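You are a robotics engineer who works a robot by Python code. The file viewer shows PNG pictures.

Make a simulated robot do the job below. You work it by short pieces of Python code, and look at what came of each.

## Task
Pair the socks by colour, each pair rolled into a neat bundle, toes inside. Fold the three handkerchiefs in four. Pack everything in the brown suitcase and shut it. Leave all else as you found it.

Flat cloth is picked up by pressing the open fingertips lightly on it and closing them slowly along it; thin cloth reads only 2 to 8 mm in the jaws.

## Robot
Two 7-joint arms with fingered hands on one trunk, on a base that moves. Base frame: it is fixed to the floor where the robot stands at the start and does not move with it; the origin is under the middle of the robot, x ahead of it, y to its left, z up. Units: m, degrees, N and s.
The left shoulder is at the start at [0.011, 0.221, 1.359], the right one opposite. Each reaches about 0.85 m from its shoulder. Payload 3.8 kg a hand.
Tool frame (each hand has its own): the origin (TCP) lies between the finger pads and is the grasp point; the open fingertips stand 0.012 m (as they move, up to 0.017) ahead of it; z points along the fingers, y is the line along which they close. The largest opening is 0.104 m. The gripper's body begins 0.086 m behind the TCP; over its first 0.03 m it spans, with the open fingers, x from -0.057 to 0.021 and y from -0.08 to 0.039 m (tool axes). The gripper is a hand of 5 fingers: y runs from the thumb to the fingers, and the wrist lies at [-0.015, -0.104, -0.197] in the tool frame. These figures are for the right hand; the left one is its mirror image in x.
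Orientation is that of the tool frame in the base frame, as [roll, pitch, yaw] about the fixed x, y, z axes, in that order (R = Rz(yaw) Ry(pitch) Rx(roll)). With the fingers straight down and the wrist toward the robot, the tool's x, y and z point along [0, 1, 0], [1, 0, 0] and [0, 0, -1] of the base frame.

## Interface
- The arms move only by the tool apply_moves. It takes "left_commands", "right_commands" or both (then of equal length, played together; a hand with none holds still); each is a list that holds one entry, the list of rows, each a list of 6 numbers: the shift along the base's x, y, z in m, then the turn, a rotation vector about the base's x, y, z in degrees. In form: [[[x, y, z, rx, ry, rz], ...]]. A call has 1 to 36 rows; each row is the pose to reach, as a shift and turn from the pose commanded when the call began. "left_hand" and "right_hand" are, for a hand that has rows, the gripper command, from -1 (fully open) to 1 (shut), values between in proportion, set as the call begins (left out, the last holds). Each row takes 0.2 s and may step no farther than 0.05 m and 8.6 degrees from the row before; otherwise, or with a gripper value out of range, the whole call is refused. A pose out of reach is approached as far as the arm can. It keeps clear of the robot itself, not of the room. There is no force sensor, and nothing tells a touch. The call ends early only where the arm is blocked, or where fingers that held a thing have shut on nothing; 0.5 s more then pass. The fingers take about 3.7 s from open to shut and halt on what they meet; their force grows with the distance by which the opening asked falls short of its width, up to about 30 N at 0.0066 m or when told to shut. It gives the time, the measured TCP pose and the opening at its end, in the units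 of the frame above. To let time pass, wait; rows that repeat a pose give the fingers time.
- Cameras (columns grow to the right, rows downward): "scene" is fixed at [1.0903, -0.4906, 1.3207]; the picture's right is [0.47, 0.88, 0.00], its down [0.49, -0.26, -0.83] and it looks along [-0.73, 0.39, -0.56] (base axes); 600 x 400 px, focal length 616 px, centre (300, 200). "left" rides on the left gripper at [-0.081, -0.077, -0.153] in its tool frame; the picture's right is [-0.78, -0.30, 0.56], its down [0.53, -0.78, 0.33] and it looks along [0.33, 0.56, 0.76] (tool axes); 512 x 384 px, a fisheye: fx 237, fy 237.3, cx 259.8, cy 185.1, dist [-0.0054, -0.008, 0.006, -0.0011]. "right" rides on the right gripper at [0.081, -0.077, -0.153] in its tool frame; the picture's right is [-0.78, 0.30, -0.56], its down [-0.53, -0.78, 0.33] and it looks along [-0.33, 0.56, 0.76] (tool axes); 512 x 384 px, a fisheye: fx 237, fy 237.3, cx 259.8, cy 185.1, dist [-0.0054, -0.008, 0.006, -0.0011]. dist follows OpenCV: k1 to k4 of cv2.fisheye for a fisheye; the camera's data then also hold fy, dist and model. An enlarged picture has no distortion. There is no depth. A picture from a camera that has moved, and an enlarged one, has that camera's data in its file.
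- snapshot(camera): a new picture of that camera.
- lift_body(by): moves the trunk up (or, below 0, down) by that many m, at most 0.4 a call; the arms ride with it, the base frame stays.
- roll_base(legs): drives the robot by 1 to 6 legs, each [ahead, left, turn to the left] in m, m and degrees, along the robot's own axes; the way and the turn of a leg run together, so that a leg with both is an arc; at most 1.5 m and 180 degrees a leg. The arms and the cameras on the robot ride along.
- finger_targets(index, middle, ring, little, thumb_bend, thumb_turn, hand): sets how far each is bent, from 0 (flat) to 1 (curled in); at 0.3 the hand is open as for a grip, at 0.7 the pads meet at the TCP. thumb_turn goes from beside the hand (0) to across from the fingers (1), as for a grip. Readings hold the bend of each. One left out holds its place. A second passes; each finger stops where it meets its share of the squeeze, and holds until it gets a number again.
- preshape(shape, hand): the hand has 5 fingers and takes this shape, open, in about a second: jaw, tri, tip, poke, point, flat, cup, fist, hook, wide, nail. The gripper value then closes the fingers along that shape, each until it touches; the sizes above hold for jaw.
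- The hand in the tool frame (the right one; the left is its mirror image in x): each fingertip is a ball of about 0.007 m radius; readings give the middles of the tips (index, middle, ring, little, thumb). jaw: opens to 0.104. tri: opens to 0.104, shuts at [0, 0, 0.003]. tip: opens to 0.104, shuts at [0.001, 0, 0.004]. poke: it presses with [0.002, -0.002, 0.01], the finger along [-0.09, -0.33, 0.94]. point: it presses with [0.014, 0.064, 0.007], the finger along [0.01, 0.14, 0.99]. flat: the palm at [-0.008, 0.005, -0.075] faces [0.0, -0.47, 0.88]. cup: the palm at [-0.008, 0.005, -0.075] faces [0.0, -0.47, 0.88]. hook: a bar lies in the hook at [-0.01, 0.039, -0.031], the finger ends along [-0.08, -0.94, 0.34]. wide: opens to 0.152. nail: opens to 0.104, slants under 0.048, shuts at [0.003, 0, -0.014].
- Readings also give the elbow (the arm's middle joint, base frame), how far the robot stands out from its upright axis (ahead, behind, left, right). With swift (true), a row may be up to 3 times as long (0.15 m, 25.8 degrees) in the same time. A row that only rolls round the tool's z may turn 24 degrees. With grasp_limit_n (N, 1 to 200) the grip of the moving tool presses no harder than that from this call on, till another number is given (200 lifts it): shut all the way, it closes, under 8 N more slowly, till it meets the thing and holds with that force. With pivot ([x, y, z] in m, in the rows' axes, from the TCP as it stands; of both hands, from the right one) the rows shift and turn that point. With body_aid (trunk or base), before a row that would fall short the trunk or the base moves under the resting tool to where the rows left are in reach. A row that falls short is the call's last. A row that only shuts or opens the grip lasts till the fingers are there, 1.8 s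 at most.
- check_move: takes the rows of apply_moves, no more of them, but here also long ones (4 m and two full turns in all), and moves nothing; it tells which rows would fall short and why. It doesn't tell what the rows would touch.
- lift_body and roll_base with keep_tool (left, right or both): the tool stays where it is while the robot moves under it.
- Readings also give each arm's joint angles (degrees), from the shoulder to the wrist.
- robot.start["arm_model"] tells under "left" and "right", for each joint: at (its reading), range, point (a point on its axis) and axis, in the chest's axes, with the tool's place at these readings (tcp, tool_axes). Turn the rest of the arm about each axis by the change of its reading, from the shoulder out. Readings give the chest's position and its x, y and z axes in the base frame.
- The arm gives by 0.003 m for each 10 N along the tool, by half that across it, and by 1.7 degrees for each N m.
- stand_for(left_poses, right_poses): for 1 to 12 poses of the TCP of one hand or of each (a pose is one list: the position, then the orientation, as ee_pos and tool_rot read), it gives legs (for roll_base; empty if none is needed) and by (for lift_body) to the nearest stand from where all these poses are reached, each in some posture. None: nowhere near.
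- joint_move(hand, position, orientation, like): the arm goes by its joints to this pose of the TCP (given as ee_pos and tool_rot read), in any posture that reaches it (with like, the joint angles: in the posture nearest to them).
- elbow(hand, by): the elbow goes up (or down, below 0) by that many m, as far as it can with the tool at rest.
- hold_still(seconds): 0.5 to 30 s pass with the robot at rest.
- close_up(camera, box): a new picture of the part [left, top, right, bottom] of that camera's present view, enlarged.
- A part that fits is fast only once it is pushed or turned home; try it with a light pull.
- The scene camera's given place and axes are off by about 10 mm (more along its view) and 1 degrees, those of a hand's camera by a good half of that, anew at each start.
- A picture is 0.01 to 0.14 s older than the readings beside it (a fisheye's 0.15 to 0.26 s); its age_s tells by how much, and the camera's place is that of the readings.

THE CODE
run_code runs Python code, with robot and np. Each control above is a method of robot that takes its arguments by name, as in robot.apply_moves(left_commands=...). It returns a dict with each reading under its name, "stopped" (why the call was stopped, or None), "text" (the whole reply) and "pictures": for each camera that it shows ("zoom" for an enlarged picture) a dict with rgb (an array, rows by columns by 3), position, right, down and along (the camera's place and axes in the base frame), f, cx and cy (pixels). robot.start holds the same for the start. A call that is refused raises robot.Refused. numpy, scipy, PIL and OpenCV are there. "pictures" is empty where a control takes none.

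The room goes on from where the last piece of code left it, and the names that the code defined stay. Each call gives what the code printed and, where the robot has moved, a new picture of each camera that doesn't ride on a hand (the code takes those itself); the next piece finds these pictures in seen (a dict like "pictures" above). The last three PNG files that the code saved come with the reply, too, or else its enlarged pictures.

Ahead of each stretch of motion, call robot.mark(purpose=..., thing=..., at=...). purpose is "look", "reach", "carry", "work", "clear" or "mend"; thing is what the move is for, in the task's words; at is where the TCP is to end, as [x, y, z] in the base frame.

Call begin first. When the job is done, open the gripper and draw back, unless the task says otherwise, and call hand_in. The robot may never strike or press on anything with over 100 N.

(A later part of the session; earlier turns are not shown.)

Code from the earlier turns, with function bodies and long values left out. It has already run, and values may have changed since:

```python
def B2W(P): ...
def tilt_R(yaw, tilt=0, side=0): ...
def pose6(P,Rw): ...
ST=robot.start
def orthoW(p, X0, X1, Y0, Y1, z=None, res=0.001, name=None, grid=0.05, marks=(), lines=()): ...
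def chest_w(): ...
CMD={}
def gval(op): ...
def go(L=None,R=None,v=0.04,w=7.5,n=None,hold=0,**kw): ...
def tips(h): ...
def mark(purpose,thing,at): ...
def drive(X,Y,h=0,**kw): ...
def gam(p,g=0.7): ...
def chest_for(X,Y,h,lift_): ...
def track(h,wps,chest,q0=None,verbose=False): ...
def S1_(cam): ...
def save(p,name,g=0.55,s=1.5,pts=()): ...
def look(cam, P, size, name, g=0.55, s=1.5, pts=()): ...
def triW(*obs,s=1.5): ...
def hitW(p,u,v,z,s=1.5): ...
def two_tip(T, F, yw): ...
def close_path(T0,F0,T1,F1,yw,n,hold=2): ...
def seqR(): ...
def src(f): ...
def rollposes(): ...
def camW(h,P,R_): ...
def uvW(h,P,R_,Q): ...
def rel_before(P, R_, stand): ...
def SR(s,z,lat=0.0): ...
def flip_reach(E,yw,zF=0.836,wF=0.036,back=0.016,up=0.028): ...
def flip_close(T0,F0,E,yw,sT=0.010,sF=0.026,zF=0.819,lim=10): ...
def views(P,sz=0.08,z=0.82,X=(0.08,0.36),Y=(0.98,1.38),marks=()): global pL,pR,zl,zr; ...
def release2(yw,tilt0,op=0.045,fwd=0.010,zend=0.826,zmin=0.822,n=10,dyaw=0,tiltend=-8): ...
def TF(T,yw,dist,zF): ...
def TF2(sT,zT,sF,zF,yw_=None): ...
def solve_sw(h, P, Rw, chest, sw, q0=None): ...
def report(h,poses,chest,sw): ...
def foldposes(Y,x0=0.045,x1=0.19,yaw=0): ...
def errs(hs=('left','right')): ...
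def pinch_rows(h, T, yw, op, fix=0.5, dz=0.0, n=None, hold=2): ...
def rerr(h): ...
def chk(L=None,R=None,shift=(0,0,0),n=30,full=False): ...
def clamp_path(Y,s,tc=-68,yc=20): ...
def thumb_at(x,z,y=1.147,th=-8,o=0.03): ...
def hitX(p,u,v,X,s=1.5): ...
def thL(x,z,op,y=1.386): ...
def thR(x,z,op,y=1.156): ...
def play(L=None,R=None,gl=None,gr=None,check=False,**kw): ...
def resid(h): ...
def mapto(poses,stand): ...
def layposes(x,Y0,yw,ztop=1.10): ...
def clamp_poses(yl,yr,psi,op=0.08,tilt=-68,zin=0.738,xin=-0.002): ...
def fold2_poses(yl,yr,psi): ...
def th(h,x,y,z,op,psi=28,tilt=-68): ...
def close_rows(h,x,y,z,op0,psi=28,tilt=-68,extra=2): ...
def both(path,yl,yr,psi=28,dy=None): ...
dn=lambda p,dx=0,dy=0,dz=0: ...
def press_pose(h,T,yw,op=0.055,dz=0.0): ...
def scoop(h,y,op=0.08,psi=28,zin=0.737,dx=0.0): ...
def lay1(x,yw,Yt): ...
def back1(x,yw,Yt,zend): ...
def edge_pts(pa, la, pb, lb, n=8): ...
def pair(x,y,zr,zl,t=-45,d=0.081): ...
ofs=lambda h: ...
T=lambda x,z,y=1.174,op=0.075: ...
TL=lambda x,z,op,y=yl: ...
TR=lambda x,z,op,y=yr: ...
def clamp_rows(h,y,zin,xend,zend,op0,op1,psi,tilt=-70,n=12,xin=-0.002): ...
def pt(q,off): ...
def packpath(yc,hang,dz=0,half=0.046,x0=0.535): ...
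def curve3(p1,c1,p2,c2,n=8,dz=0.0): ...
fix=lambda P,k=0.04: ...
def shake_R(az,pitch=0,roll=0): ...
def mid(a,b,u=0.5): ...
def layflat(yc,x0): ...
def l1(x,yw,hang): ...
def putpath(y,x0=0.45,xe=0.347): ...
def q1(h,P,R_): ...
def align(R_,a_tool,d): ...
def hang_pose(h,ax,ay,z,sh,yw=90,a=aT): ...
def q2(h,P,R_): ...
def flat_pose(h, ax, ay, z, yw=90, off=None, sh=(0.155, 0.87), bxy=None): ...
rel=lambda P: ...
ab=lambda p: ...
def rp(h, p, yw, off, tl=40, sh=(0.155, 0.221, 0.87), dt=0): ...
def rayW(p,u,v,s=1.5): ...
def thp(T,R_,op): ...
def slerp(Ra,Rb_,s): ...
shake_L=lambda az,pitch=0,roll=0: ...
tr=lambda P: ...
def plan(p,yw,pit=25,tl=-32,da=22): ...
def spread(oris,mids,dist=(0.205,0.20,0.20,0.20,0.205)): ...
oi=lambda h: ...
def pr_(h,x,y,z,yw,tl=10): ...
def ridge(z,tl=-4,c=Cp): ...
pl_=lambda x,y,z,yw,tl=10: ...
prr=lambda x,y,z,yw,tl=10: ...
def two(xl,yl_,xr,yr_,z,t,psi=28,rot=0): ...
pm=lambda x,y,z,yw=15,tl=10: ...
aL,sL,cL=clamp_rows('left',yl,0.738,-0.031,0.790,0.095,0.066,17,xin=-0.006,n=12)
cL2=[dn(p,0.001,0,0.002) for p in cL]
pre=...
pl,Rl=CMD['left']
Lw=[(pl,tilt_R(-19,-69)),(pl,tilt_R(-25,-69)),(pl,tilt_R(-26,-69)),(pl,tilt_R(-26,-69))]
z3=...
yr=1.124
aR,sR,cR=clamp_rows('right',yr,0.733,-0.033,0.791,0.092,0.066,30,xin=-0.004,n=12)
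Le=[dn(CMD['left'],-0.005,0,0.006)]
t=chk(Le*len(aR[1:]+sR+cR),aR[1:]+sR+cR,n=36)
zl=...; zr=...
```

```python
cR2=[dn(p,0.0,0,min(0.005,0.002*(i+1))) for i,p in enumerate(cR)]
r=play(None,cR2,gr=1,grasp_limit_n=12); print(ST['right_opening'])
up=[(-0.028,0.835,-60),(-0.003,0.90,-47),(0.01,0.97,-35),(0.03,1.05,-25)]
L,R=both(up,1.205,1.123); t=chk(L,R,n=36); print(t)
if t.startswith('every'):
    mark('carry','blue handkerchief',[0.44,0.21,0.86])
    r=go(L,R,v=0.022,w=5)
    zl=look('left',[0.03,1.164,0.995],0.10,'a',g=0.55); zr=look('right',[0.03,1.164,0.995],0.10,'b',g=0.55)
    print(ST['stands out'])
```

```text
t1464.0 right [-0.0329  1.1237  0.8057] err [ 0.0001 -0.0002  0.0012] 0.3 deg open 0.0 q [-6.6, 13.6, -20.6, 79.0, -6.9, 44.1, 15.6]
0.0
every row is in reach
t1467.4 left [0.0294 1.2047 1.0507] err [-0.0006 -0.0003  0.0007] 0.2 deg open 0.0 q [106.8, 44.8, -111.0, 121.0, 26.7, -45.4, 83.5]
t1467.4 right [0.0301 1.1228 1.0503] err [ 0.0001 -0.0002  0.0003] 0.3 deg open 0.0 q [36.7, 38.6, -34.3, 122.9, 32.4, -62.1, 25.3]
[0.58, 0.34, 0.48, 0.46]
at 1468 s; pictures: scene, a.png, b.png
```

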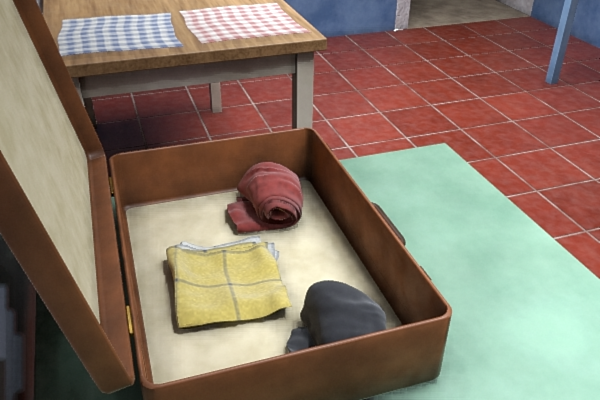

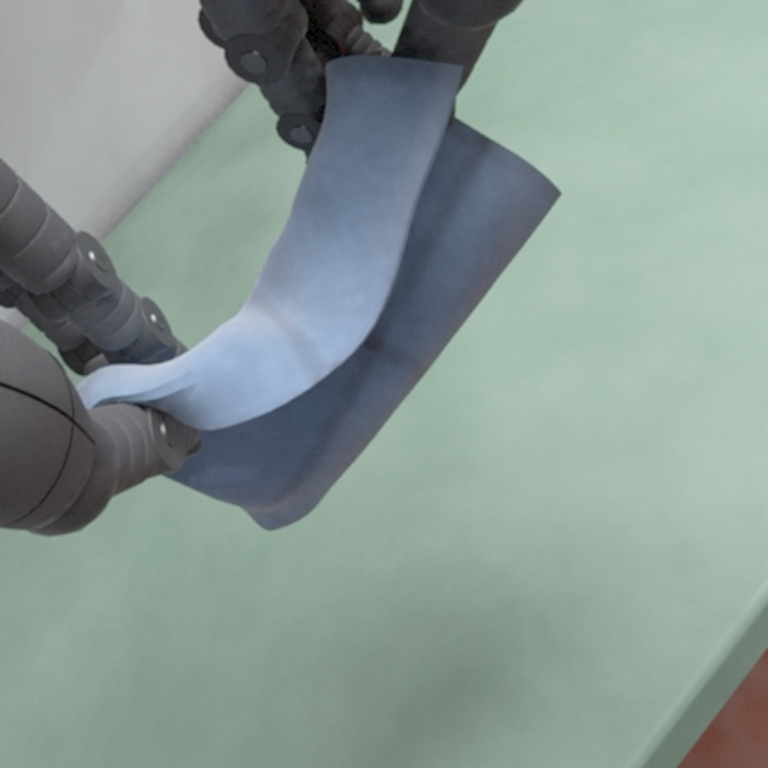

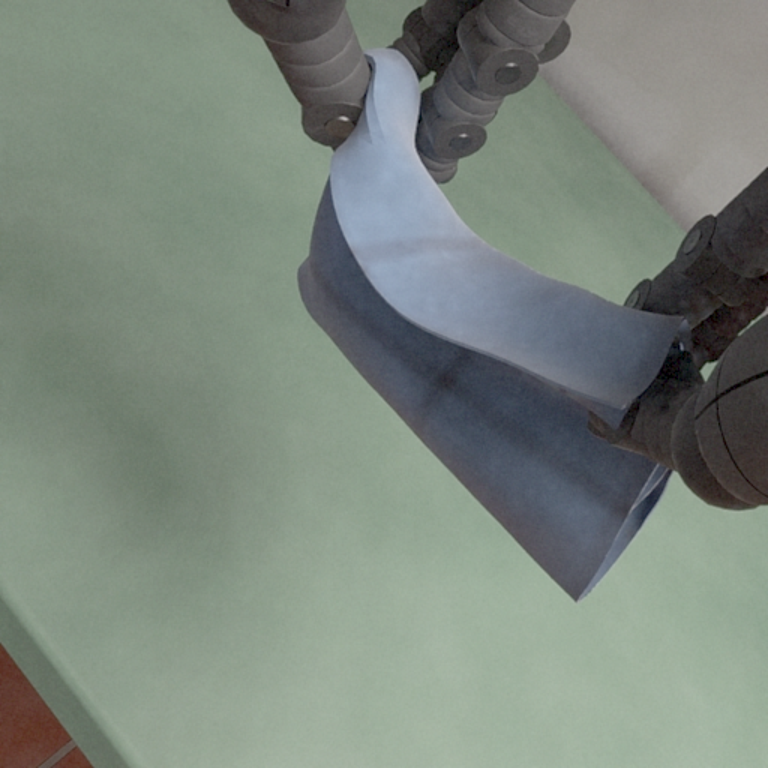

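```python
print(triW((zl,272,530),(zr,298,278)),triW((zl,561,193),(zr,577,602)),triW((zl,462,66),(zr,625,412)))
st3=(-0.235,0.255,0); ya,yb=0.296,0.214
P=[(0.36,1.05,-26),(0.50,1.02,-28),(0.533,0.975,-31)]
L,R=both(P+[(0.535,0.925,-31),(0.505,0.913,-30),(0.478,0.89,-28),(0.457,0.858,-27)],ya,yb)
t=chk(mapto(L,st3),mapto(R,st3),n=36); print(t)
if t.startswith('every'):
    r=drive(*st3); print(r.get('stopped'))
    pL=S1_('left'); pR=S1_('right')
    orthoW(gam(pR,0.6),0.25,0.62,0.0,0.52,z=0.825,res=0.0008,name='a',grid=0.025)
    orthoW(gam(pL,0.6),0.25,0.62,0.0,0.52,z=0.825,res=0.0008,name='b',grid=0.025)
    zs=look('scene',[0.45,0.255,0.85],0.16,'c',g=0.7)
```

```text
(array([0.0493, 1.2208, 0.9545]), array([0.0007, 0.0007])) (array([0.0248, 1.0795, 0.9834]), array([0.0012, 0.0012])) (array([-0.0165,  1.1184,  1.0741]), array([0.0007, 0.0007]))
every row is in reach
base [-0.2463  0.2451 -0.4   ]
t1473.2 left [0.2699 0.2542 1.0504] err [0. 0. 0.] 0.0 deg open 0.0 q [106.8, 44.7, -111.0, 120.9, 26.6, -45.5, 83.5]
t1473.2 right [0.2708 0.1723 1.0502] err [0. 0. 0.] 0.0 deg open 0.0 q [36.7, 38.6, -34.3, 122.9, 32.3, -62.0, 25.3]
None
at 1473 s; pictures: scene, a.png, b.png, c.png
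```

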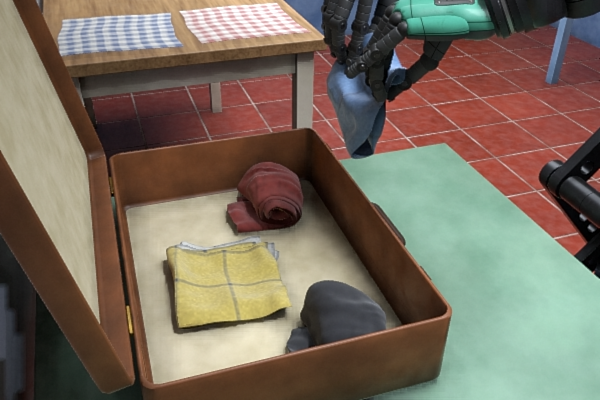

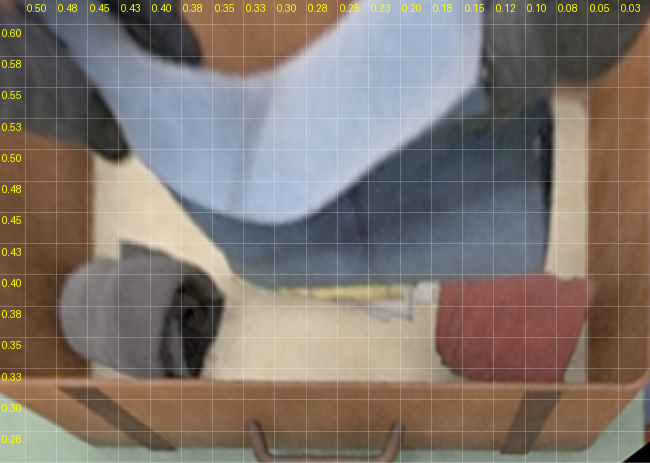

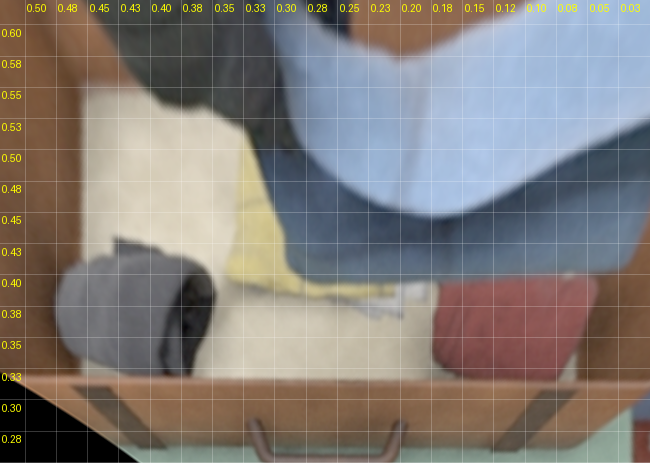

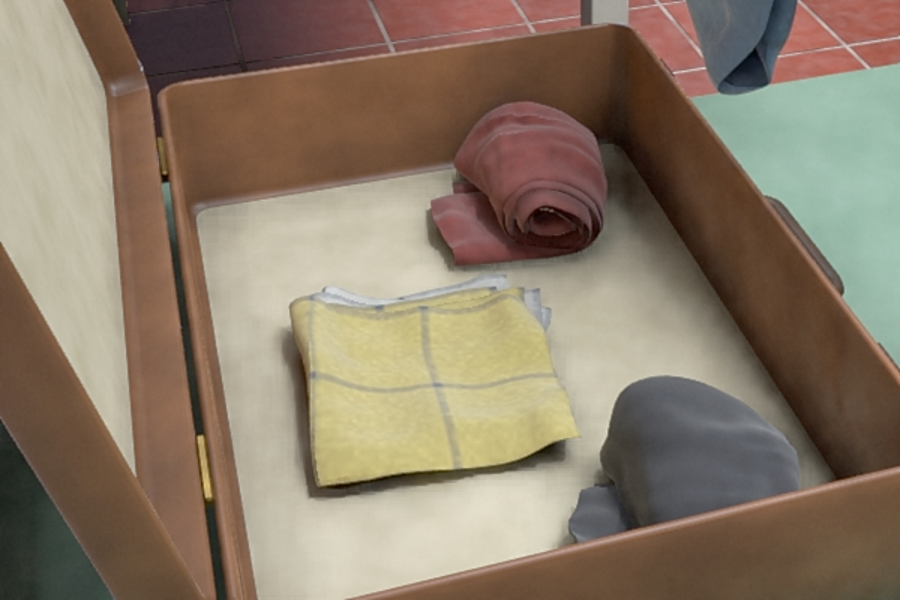

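```python
ya,yb=0.305,0.224
def pair(xl,zl_,xr,zr_,t,dy=0,psi=28): return (np.array([xl,ya+dy,zl_]),tilt_R(-psi,t)),(np.array([xr,yb-dy,zr_]),tilt_R(psi,t))
P=[pair(0.37,1.056,0.37,1.043,-26),pair(0.495,1.028,0.497,1.012,-28),pair(0.528,0.975,0.533,0.957,-31),pair(0.528,0.922,0.535,0.902,-31),
   pair(0.50,0.911,0.511,0.894,-30),pair(0.471,0.888,0.486,0.878,-28),pair(0.449,0.857,0.467,0.856,-27)]
L=[p[0] for p in P]; R=[p[1] for p in P]
t=chk(L,R,n=36); print(t)
if t.startswith('every'):
    mark('carry','blue handkerchief',R[-1][0])
    r=go(L[:4],R[:4],v=0.03,w=5)
    r=go(L[4:],R[4:],v=0.013,w=5); errs()
    zl=look('left',[0.47,0.26,0.835],0.09,'a',g=0.6); zr=look('right',[0.47,0.26,0.835],0.09,'b',g=0.6); zs=look('scene',[0.47,0.26,0.84],0.10,'c',g=0.7)
```

```text
right hand would fall short: row 26, 27, 28, 29, 30 (row 26: the arm is stretched; short by 0.006 m and 0.0 degrees; another posture of the arm reaches the last pose; with body_aid the robot looks for a place from which the rows are in reach)
at 1473 s; pictures: scene
```

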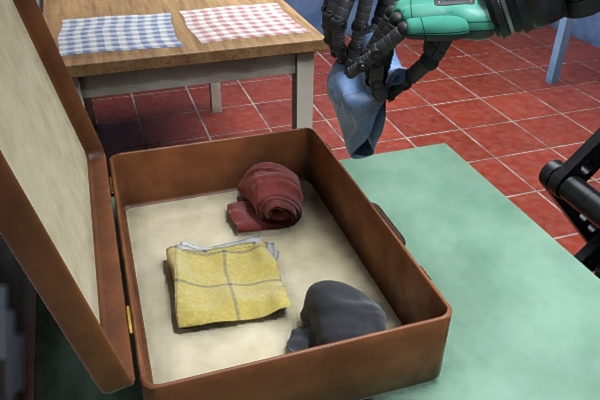

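```python
P=[pair(0.37,1.056,0.37,1.043,-27),pair(0.49,1.028,0.492,1.012,-32),pair(0.523,0.975,0.527,0.957,-36),pair(0.523,0.923,0.528,0.903,-37),
   pair(0.497,0.911,0.507,0.894,-34),pair(0.469,0.888,0.483,0.878,-30),pair(0.446,0.857,0.464,0.856,-28)]
L=[p[0] for p in P]; R=[p[1] for p in P]
t=chk(L,R,n=36); print(t)
if t.startswith('every'):
    mark('carry','blue handkerchief',R[-1][0])
    r=go(L[:4],R[:4],v=0.03,w=5)
    r=go(L[4:],R[4:],v=0.013,w=5); errs()
    zl=look('left',[0.47,0.26,0.835],0.09,'a',g=0.6); zr=look('right',[0.47,0.26,0.835],0.09,'b',g=0.6); zs=look('scene',[0.47,0.26,0.84],0.10,'c',g=0.7)
```

```text
right hand would fall short: row 29 (row 29: the arm is stretched; short by 0.012 m and 0.0 degrees; another posture of the arm reaches the last pose; with body_aid the robot looks for a place from which the rows are in reach)
at 1473 s; pictures: scene
```

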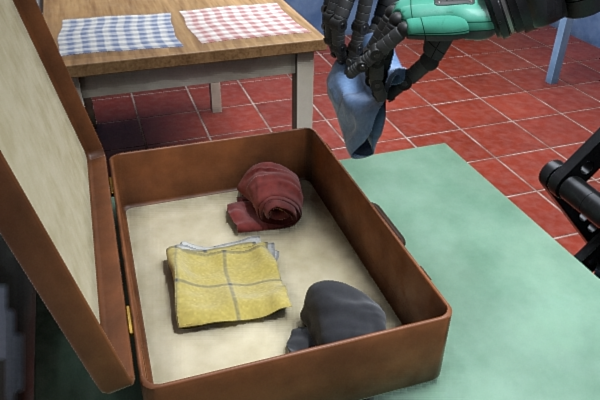

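```python
for tt in (-18,-24,-31):
  for psi in (28,36):
    P=[pair(0.37,1.056,0.37,1.043,-25,psi=psi),pair(0.49,1.028,0.492,1.012,tt,psi=psi),pair(0.523,0.975,0.527,0.957,tt,psi=psi),pair(0.523,0.923,0.528,0.903,tt,psi=psi),
       pair(0.497,0.911,0.507,0.894,tt,psi=psi),pair(0.469,0.888,0.483,0.878,-26,psi=psi),pair(0.446,0.857,0.464,0.856,-27,psi=psi)]
    print(tt,psi,chk([p[0] for p in P],[p[1] for p in P],n=36)[:130])
print(chest_w())
```

```text
-18 28 left hand would fall short: row 26, 27 (row 26: the arm is stretched; short by 0.006 m and 0.0 degrees; another posture of the arm
-18 36 left hand would fall short: row 23, 24, 25, 26, 27, 28 (row 23: the arm is stretched; short by 0.007 m and 0.0 degrees; another po
-24 28 right hand would fall short: row 25, 26, 27, 28, 29, 30, 31 (row 25: the arm is stretched; short by 0.003 m and 0.0 degrees; anoth
-24 36 left hand would fall short: row 26, 27, 28 (row 26: the arm is stretched; short by 0.008 m and 0.0 degrees; another posture of the
-31 28 right hand would fall short: row 28, 29, 30 (row 28: the arm is stretched; short by 0.009 m and 0.0 degrees; another posture of th
-31 36 right hand would fall short: row 25, 26, 27, 28, 29, 30, 31 (row 25: the arm is stretched; short by 0.008 m and 0.0 degrees; anoth
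(array([-0.2601,  0.2453,  1.229 ]), array([[ 0.9978,  0.0104,  0.0658],
       [-0.0105,  1.    , -0.    ],
       [-0.0658, -0.0007,  0.9978]]))
at 1473 s; pictures: scene
```

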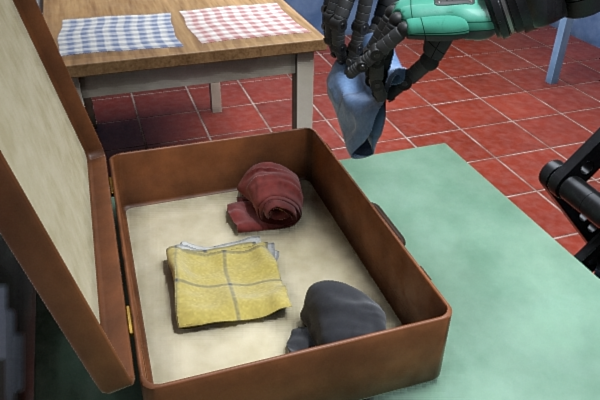

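```python
P=[pair(0.39,1.054,0.39,1.041,-26),pair(0.495,1.028,0.497,1.012,-28),pair(0.526,0.975,0.531,0.957,-31),pair(0.526,0.922,0.533,0.902,-31),
   pair(0.498,0.911,0.509,0.894,-30),pair(0.470,0.888,0.485,0.878,-28),pair(0.447,0.857,0.465,0.856,-27)]
L=[p[0] for p in P]; R=[p[1] for p in P]
st4=(-0.213,0.26,0)
t=chk(mapto(L,st4),mapto(R,st4),n=36); print(t)
if t.startswith('every'):
    mark('carry','blue handkerchief',R[-1][0])
    r=drive(*st4); print(r.get('stopped'))
    t=chk(L,R,n=36); print(t)
    if t.startswith('every'):
        r=go(L[:4],R[:4],v=0.03,w=5)
        r=go(L[4:],R[4:],v=0.013,w=5); errs()
    zl=look('left',[0.47,0.26,0.835],0.09,'a',g=0.6); zr=look('right',[0.47,0.26,0.835],0.09,'b',g=0.6); zs=look('scene',[0.47,0.26,0.84],0.10,'c',g=0.7)
```

```text
every row is in reach
base [-0.2165  0.259  -0.2   ]
t1474.8 left [0.3032 0.2707 1.0506] err [0. 0. 0.] 0.0 deg open 0.0 q [106.8, 44.7, -111.0, 120.8, 26.7, -45.4, 83.5]
t1474.8 right [0.3043 0.1891 1.0503] err [0. 0. 0.] 0.0 deg open 0.0 q [36.7, 38.6, -34.3, 122.9, 32.3, -62.0, 25.3]
None
every row is in reach
t1478.5 left [0.5262 0.3051 0.9218] err [ 0.0002  0.0001 -0.0002] 0.4 deg open 0.0 q [79.5, 19.2, -100.7, 49.6, 26.1, -3.8, 65.0]
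t1478.5 right [0.5325 0.2247 0.9022] err [-0.0005  0.0007  0.0002] 0.2 deg open 0.0 q [58.7, 7.2, -46.7, 39.9, 62.6, -16.8, -23.7]
t1481.0 left [0.4469 0.305  0.8578] err [-0.0001  0.      0.0008] 0.2 deg open 0.0 q [66.3, 29.7, -88.6, 70.5, 8.8, -16.2, 68.4]
t1481.0 right [0.4646 0.2243 0.8564] err [-0.0004  0.0003  0.0004] 0.1 deg open 0.0 q [43.9, 13.9, -42.9, 62.7, 34.6, -24.0, 0.5]
left z cmd 0.8570 meas 0.8578 tips z [0.8562 0.8553 0.8573 0.8884 0.8486] tool [[-0.0046, 0.0034, 0.0036], [0.0113, 0.002, 0.0038], [0.0013, -0.0122, 0.0041]]
right z cmd 0.8560 meas 0.8564 tips z [0.8544 0.8531 0.8568 0.8675 0.8468] tool [[0.004, 0.0029, 0.0037], [-0.0116, 0.0027, 0.0051], [-0.0011, -0.012, 0.0046]]
at 1481 s; pictures: scene, a.png, b.png, c.png
```

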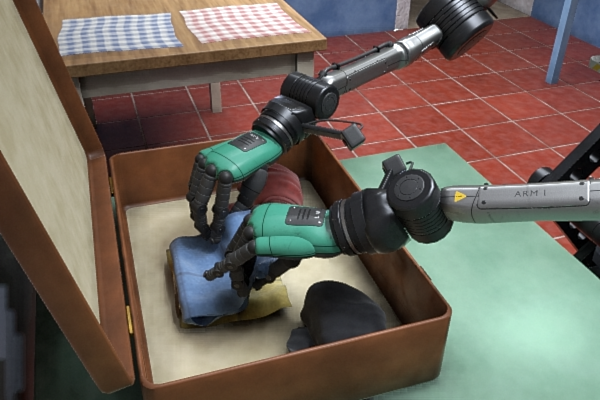

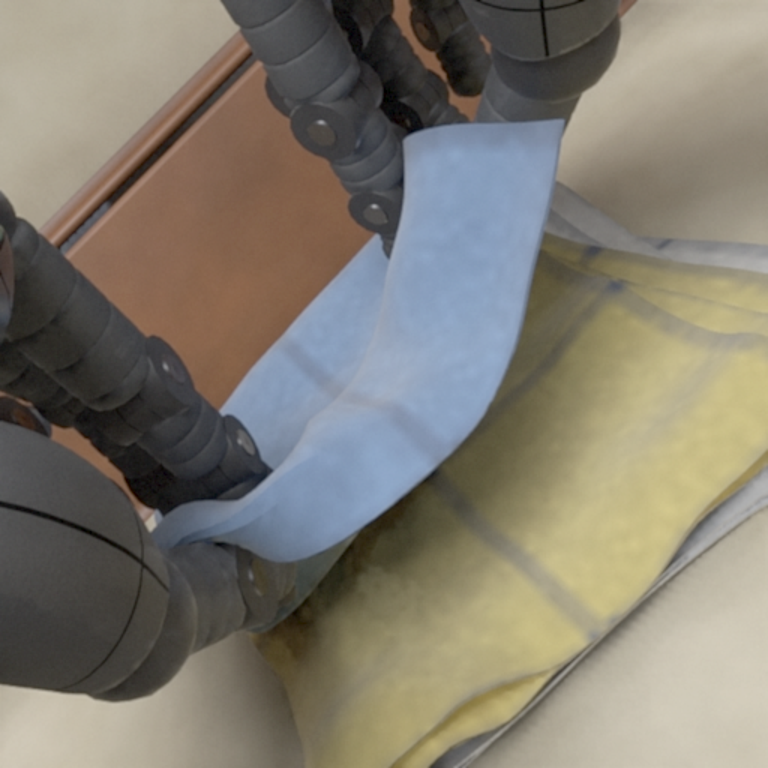

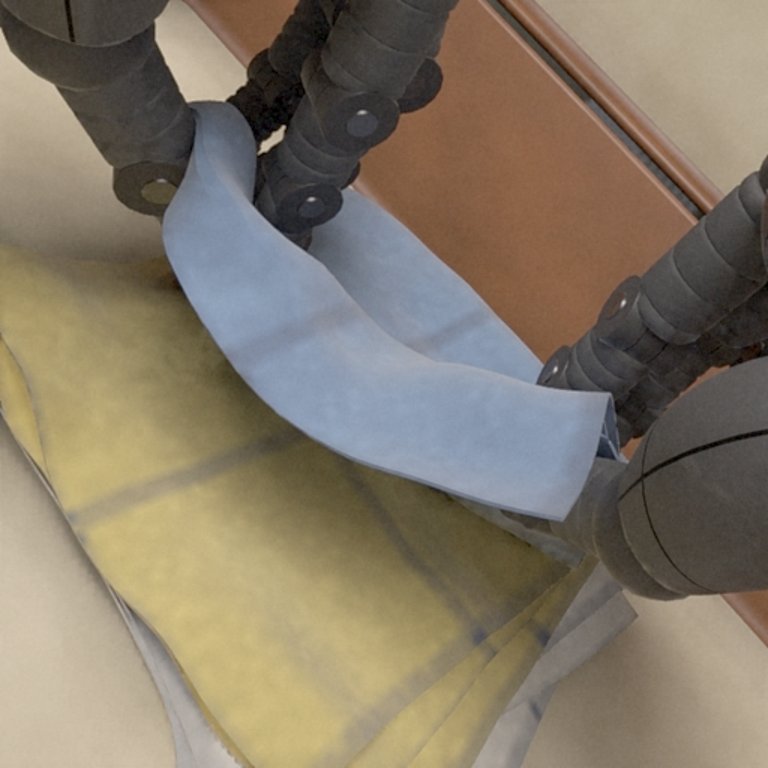

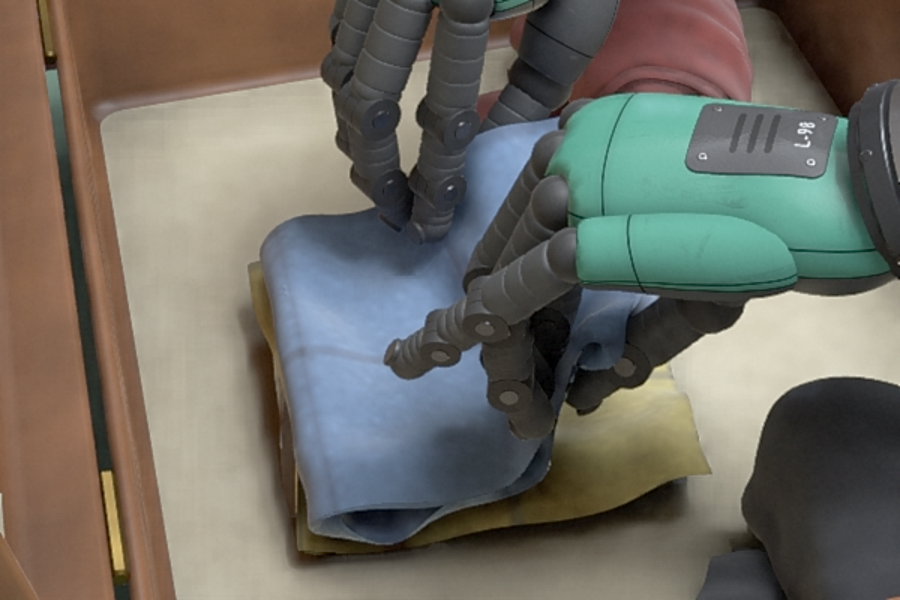

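```python
P=[pair(0.443,0.857,0.461,0.856,-22,dy=0.014),pair(0.438,0.862,0.455,0.861,-15,dy=0.036),pair(0.434,0.885,0.450,0.885,-12,dy=0.046),pair(0.42,0.96,0.43,0.96,-14,dy=0.05)]
L=[p[0] for p in P]; R=[p[1] for p in P]
t=chk(L,R); print(t)
if t.startswith('every'):
    mark('clear','blue handkerchief',R[-1][0])
    r=play([CMD['left']]*2,[CMD['right']]*2,gl=gval(0.026),gr=gval(0.026))
    r=go(L[:2],R[:2],v=0.009,w=4)
    zl=look('left',[0.46,0.23,0.845],0.07,'a',g=0.6); zr=look('right',[0.45,0.30,0.845],0.07,'b',g=0.6); zs=look('scene',[0.47,0.26,0.84],0.10,'c',g=0.7)
```

```text
every row is in reach
t1482.1 left [0.4472 0.3051 0.8574] err [0.0002 0.0001 0.0004] 0.1 deg open 0.0273 q [66.3, 29.6, -88.6, 70.3, 8.9, -16.1, 68.4]
t1482.1 right [0.4648 0.2243 0.8561] err [-0.0002  0.0003  0.0001] 0.2 deg open 0.0255 q [44.0, 13.9, -43.0, 62.5, 34.7, -23.9, 0.4]
t1483.7 left [0.4381 0.3407 0.8626] err [ 0.0001 -0.0003  0.0006] 0.1 deg open 0.0273 q [87.5, 29.3, -115.8, 71.4, 44.4, -15.1, 57.7]
t1483.7 right [0.4545 0.1881 0.8612] err [-0.0005  0.0001  0.0002] 0.1 deg open 0.0252 q [48.5, 17.3, -43.9, 64.0, 40.7, -39.6, -0.9]
at 1484 s; pictures: scene, a.png, b.png, c.png
```

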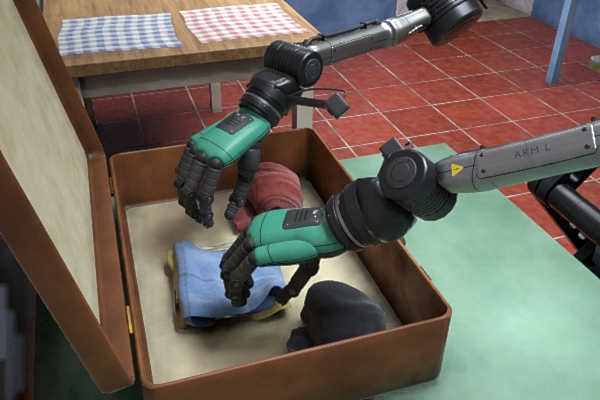

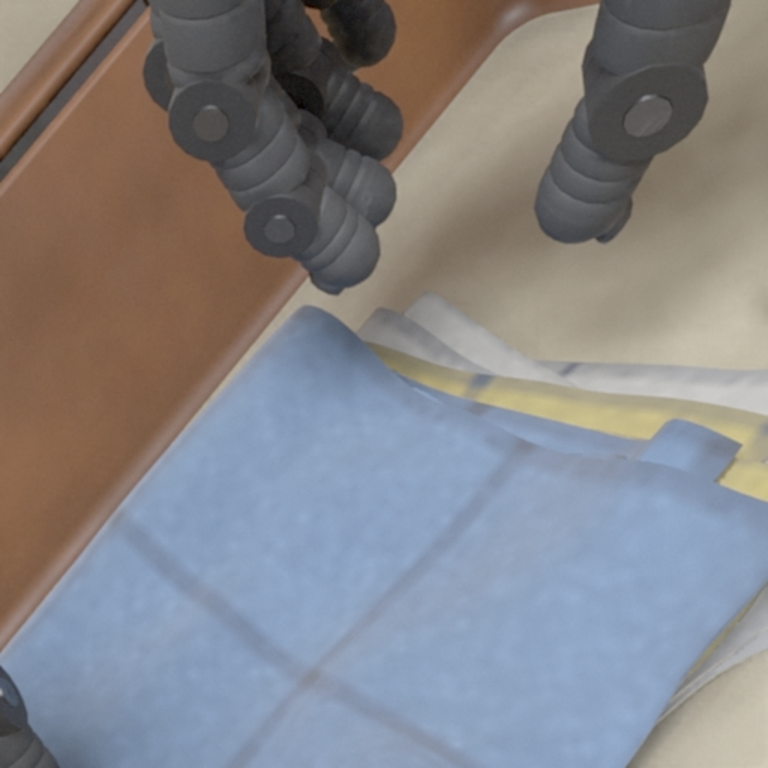

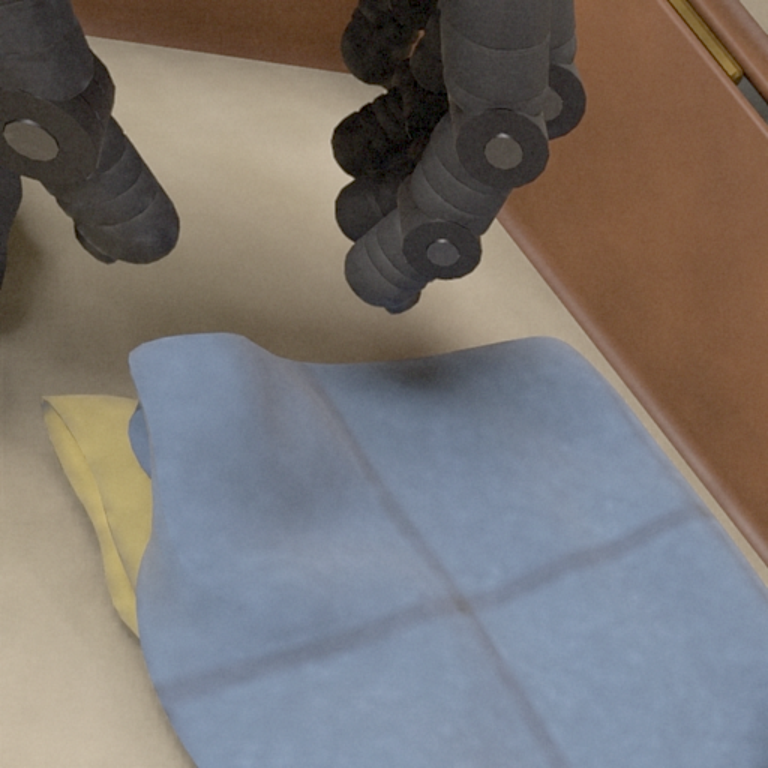

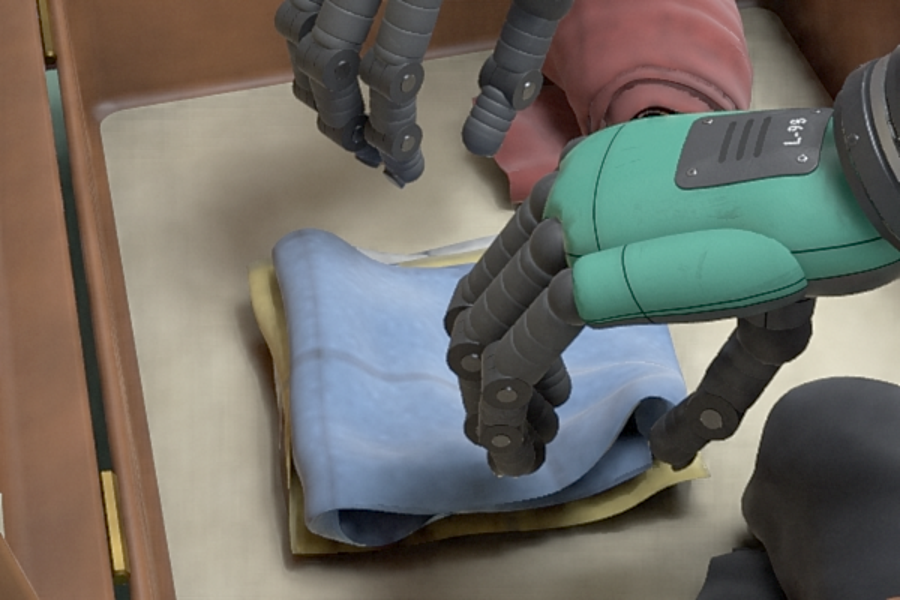

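```python
P=[pair(0.434,0.885,0.450,0.885,-12,dy=0.046),pair(0.42,0.96,0.43,0.96,-18,dy=0.06),pair(0.41,1.02,0.41,1.02,-35,dy=0.10)]
L=[p[0] for p in P]; R=[p[1] for p in P]
t=chk(L,R); print(t)
if t.startswith('every'):
    r=go(L,R,v=0.03,w=6)
    pL=S1_('left'); pR=S1_('right')
    save(pL,'a',0.6,1.5); save(pR,'b',0.6,1.5)
    zs=look('scene',[0.45,0.255,0.84],0.15,'c',g=0.7)
```

```text
every row is in reach
t1485.9 left [0.4105 0.4046 1.0202] err [ 0.0005 -0.0004  0.0002] 0.3 deg open 0.0273 q [84.1, 58.3, -94.9, 100.8, 16.4, -16.5, 69.9]
t1485.9 right [0.4098 0.1243 1.0199] err [-0.0002  0.0003 -0.0001] 0.2 deg open 0.0252 q [35.8, 37.8, -30.3, 100.7, 42.6, -36.7, 6.3]
at 1486 s; pictures: scene, a.png, b.png, c.png
```

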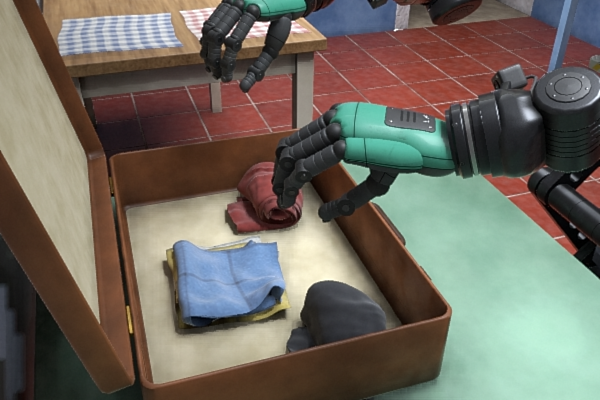

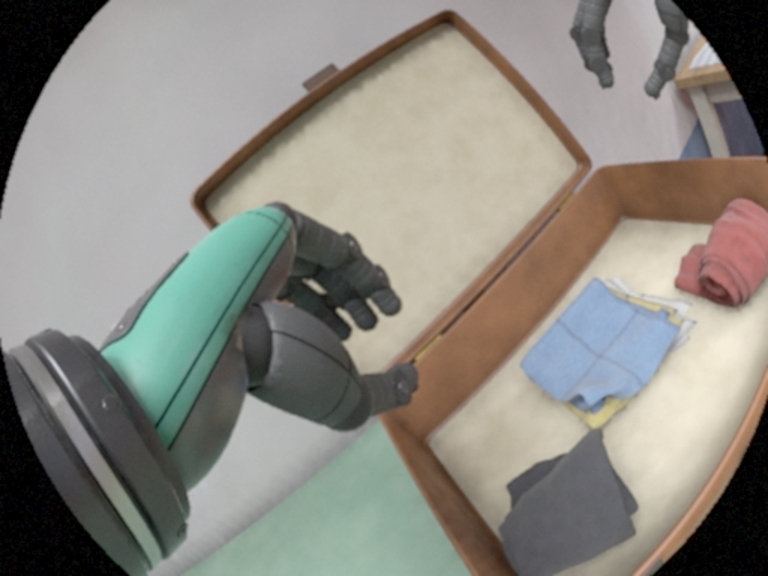

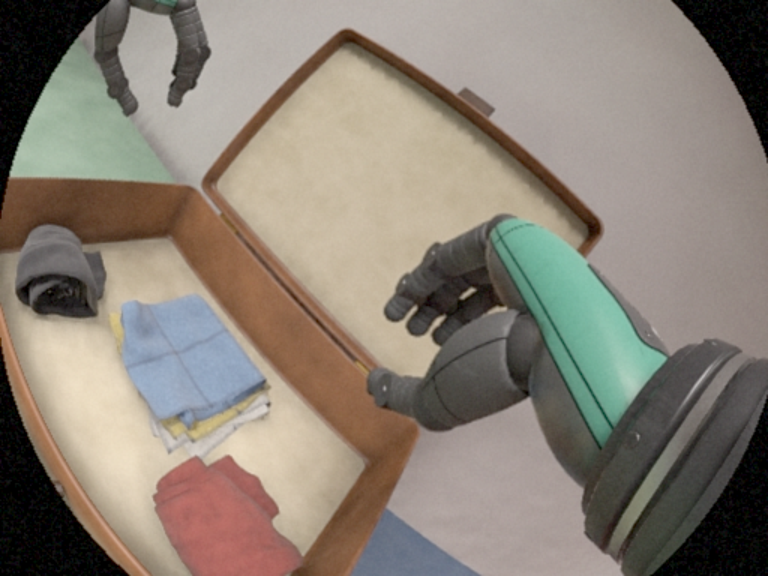

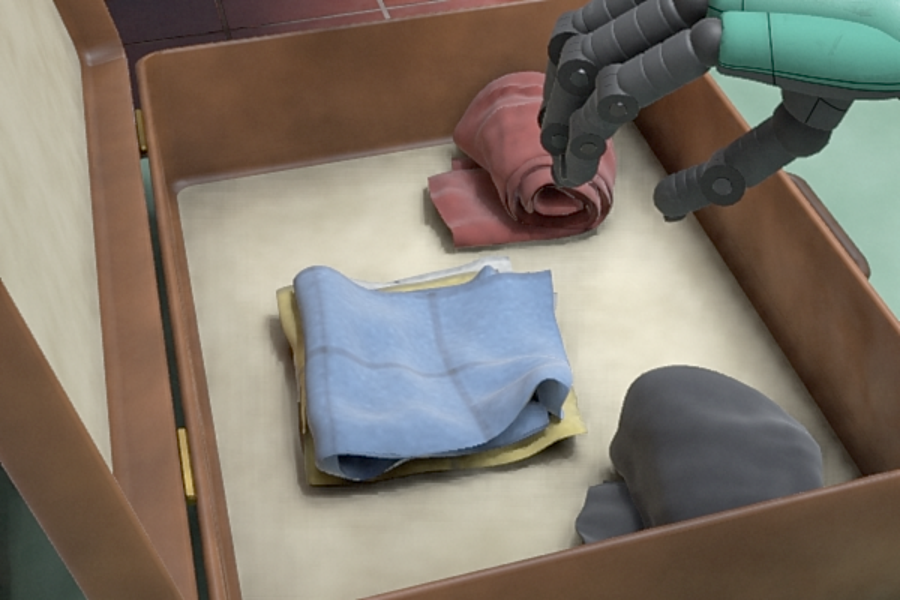

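```python
for nm,a,b in [('lid top R',(452,11),(604,228)),('lid top L',(193,197),(345,30)),('tab R',(333,64),(495,109)),('tab L',(303,84),(465,88)),('hinge L',(427,349),(228,220)),('hinge R',(565,206),(362,370))]:
    print(nm,triW((pL,*a),(pR,*b)))
zl=look('left',[0.46,0.27,0.835],0.10,'a',g=0.6); zr=look('right',[0.46,0.26,0.835],0.10,'b',g=0.6)
z3=look('right',[0.69,0.35,1.17],0.16,'c',g=0.6)
```

```text
lid top R (array([0.6518, 0.0339, 1.1886]), array([0.0015, 0.0015]))
lid top L (array([0.6533, 0.4618, 1.1891]), array([0.0018, 0.0018]))
tab R (array([0.6751, 0.2255, 1.2139]), array([0.0005, 0.0005]))
tab L (array([0.676 , 0.2734, 1.2139]), array([0.0006, 0.0006]))
hinge L (array([0.5848, 0.3846, 0.8935]), array([0.0011, 0.0011]))
hinge R (array([0.5824, 0.128 , 0.8888]), array([0.0002, 0.0002]))
at 1486 s; pictures: a.png, b.png, c.png
```

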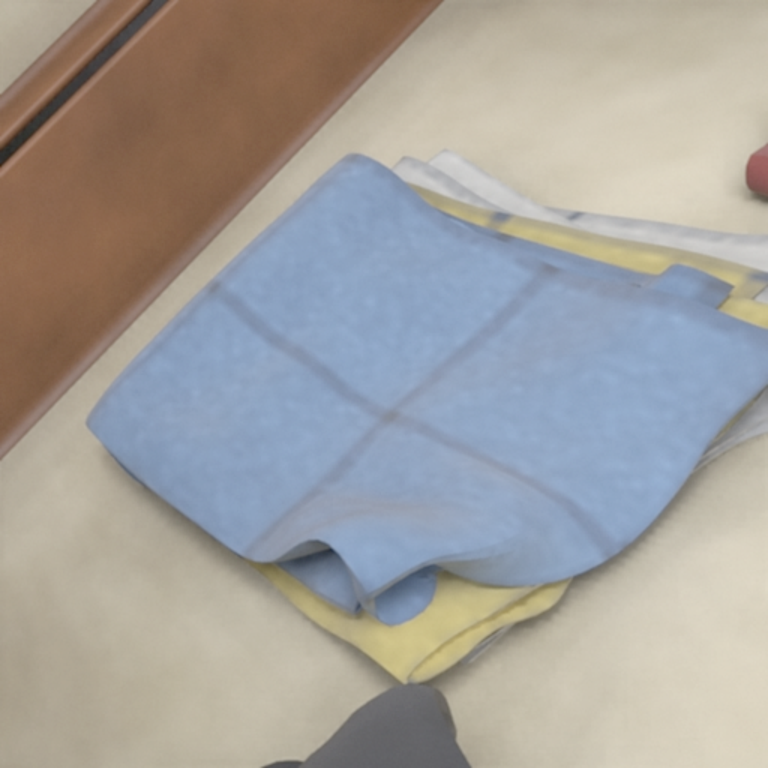

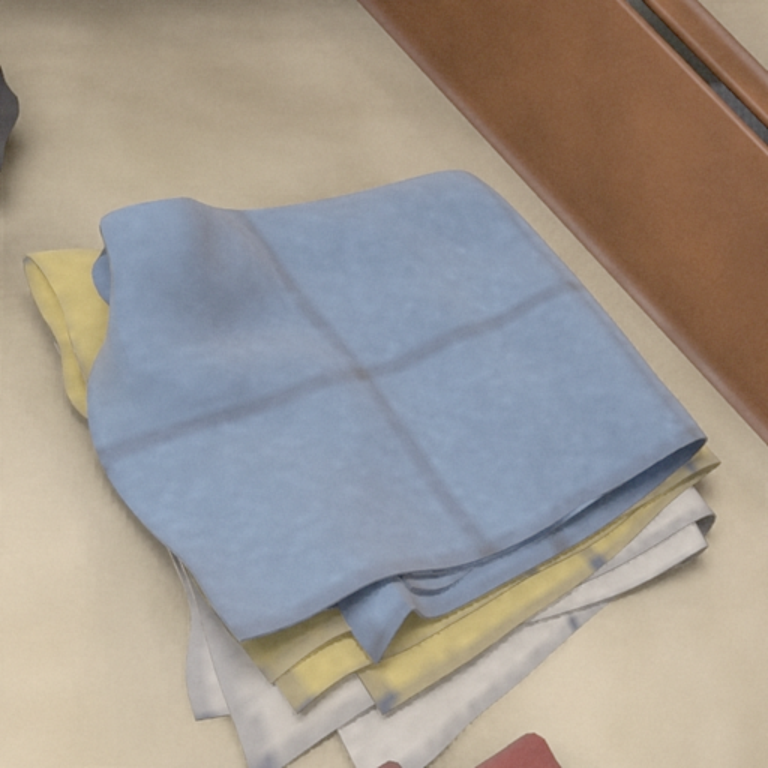

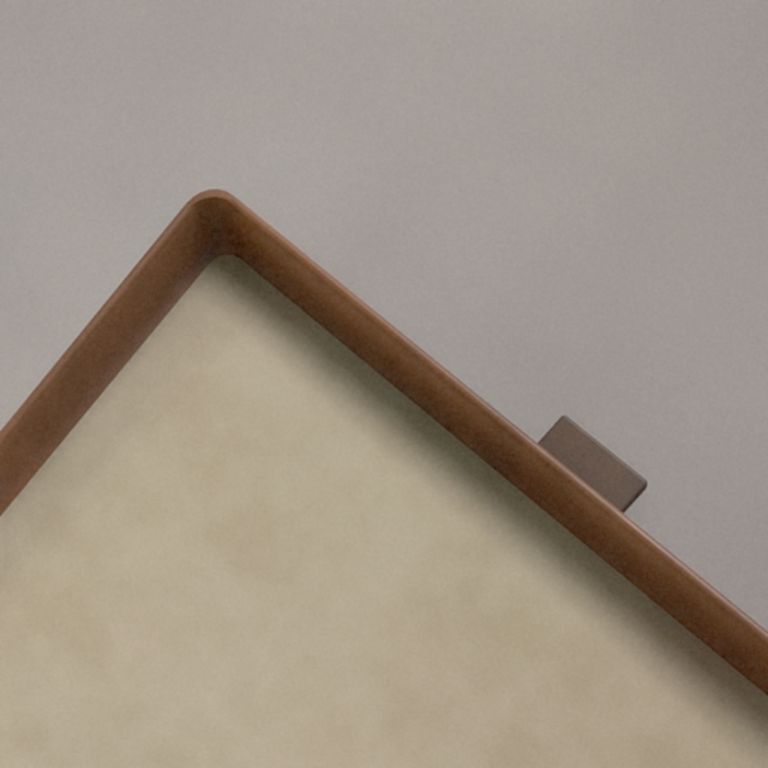

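```python
print([hitW(pL,u,v,0.80) for u,v in [(383,420),(300,485),(200,565)]],[hitW(pR,u,v,0.80) for u,v in [(178,180),(140,135),(100,75)]])
print('floor/wall',[hitW(pR,u,v,0.0) for u,v in [(390,510),(440,545),(480,573)]],[hitW(pL,u,v,0.0) for u,v in [(700,118),(682,155)]])
za=look('left',[0.675,0.25,1.2],0.05,'a',g=0.6); zb=look('right',[0.675,0.25,1.2],0.05,'b',g=0.6)
zs=look('scene',[0.64,0.46,0.93],0.14,'c',g=0.6)
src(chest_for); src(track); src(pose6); print(B2W(S1_('scene')['position']))
```

```text
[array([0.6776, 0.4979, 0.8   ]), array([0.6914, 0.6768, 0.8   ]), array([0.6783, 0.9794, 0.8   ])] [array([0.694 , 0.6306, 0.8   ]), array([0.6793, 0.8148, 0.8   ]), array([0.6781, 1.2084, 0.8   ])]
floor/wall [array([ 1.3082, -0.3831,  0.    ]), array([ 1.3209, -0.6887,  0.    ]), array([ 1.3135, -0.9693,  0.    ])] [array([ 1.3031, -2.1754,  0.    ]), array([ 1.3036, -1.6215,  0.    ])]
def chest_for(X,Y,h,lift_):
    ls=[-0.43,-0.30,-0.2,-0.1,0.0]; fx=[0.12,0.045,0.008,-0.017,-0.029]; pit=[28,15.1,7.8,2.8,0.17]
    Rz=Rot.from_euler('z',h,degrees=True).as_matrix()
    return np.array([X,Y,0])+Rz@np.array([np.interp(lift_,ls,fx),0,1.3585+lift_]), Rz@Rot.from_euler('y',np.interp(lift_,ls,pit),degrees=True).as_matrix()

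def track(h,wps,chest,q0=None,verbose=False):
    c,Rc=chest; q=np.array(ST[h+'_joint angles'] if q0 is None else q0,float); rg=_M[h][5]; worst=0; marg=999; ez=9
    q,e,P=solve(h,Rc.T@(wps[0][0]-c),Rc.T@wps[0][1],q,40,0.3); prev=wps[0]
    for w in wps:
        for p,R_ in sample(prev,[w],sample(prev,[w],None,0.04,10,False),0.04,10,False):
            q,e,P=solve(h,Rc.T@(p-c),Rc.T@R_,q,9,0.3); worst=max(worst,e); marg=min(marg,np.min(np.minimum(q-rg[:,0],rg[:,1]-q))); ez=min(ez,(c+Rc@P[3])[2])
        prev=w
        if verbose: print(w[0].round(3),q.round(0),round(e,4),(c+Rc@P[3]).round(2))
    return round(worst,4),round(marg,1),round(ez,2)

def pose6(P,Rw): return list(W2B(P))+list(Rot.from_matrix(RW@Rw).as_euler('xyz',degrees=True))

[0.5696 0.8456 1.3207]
at 1486 s; pictures: a.png, b.png, c.png
```

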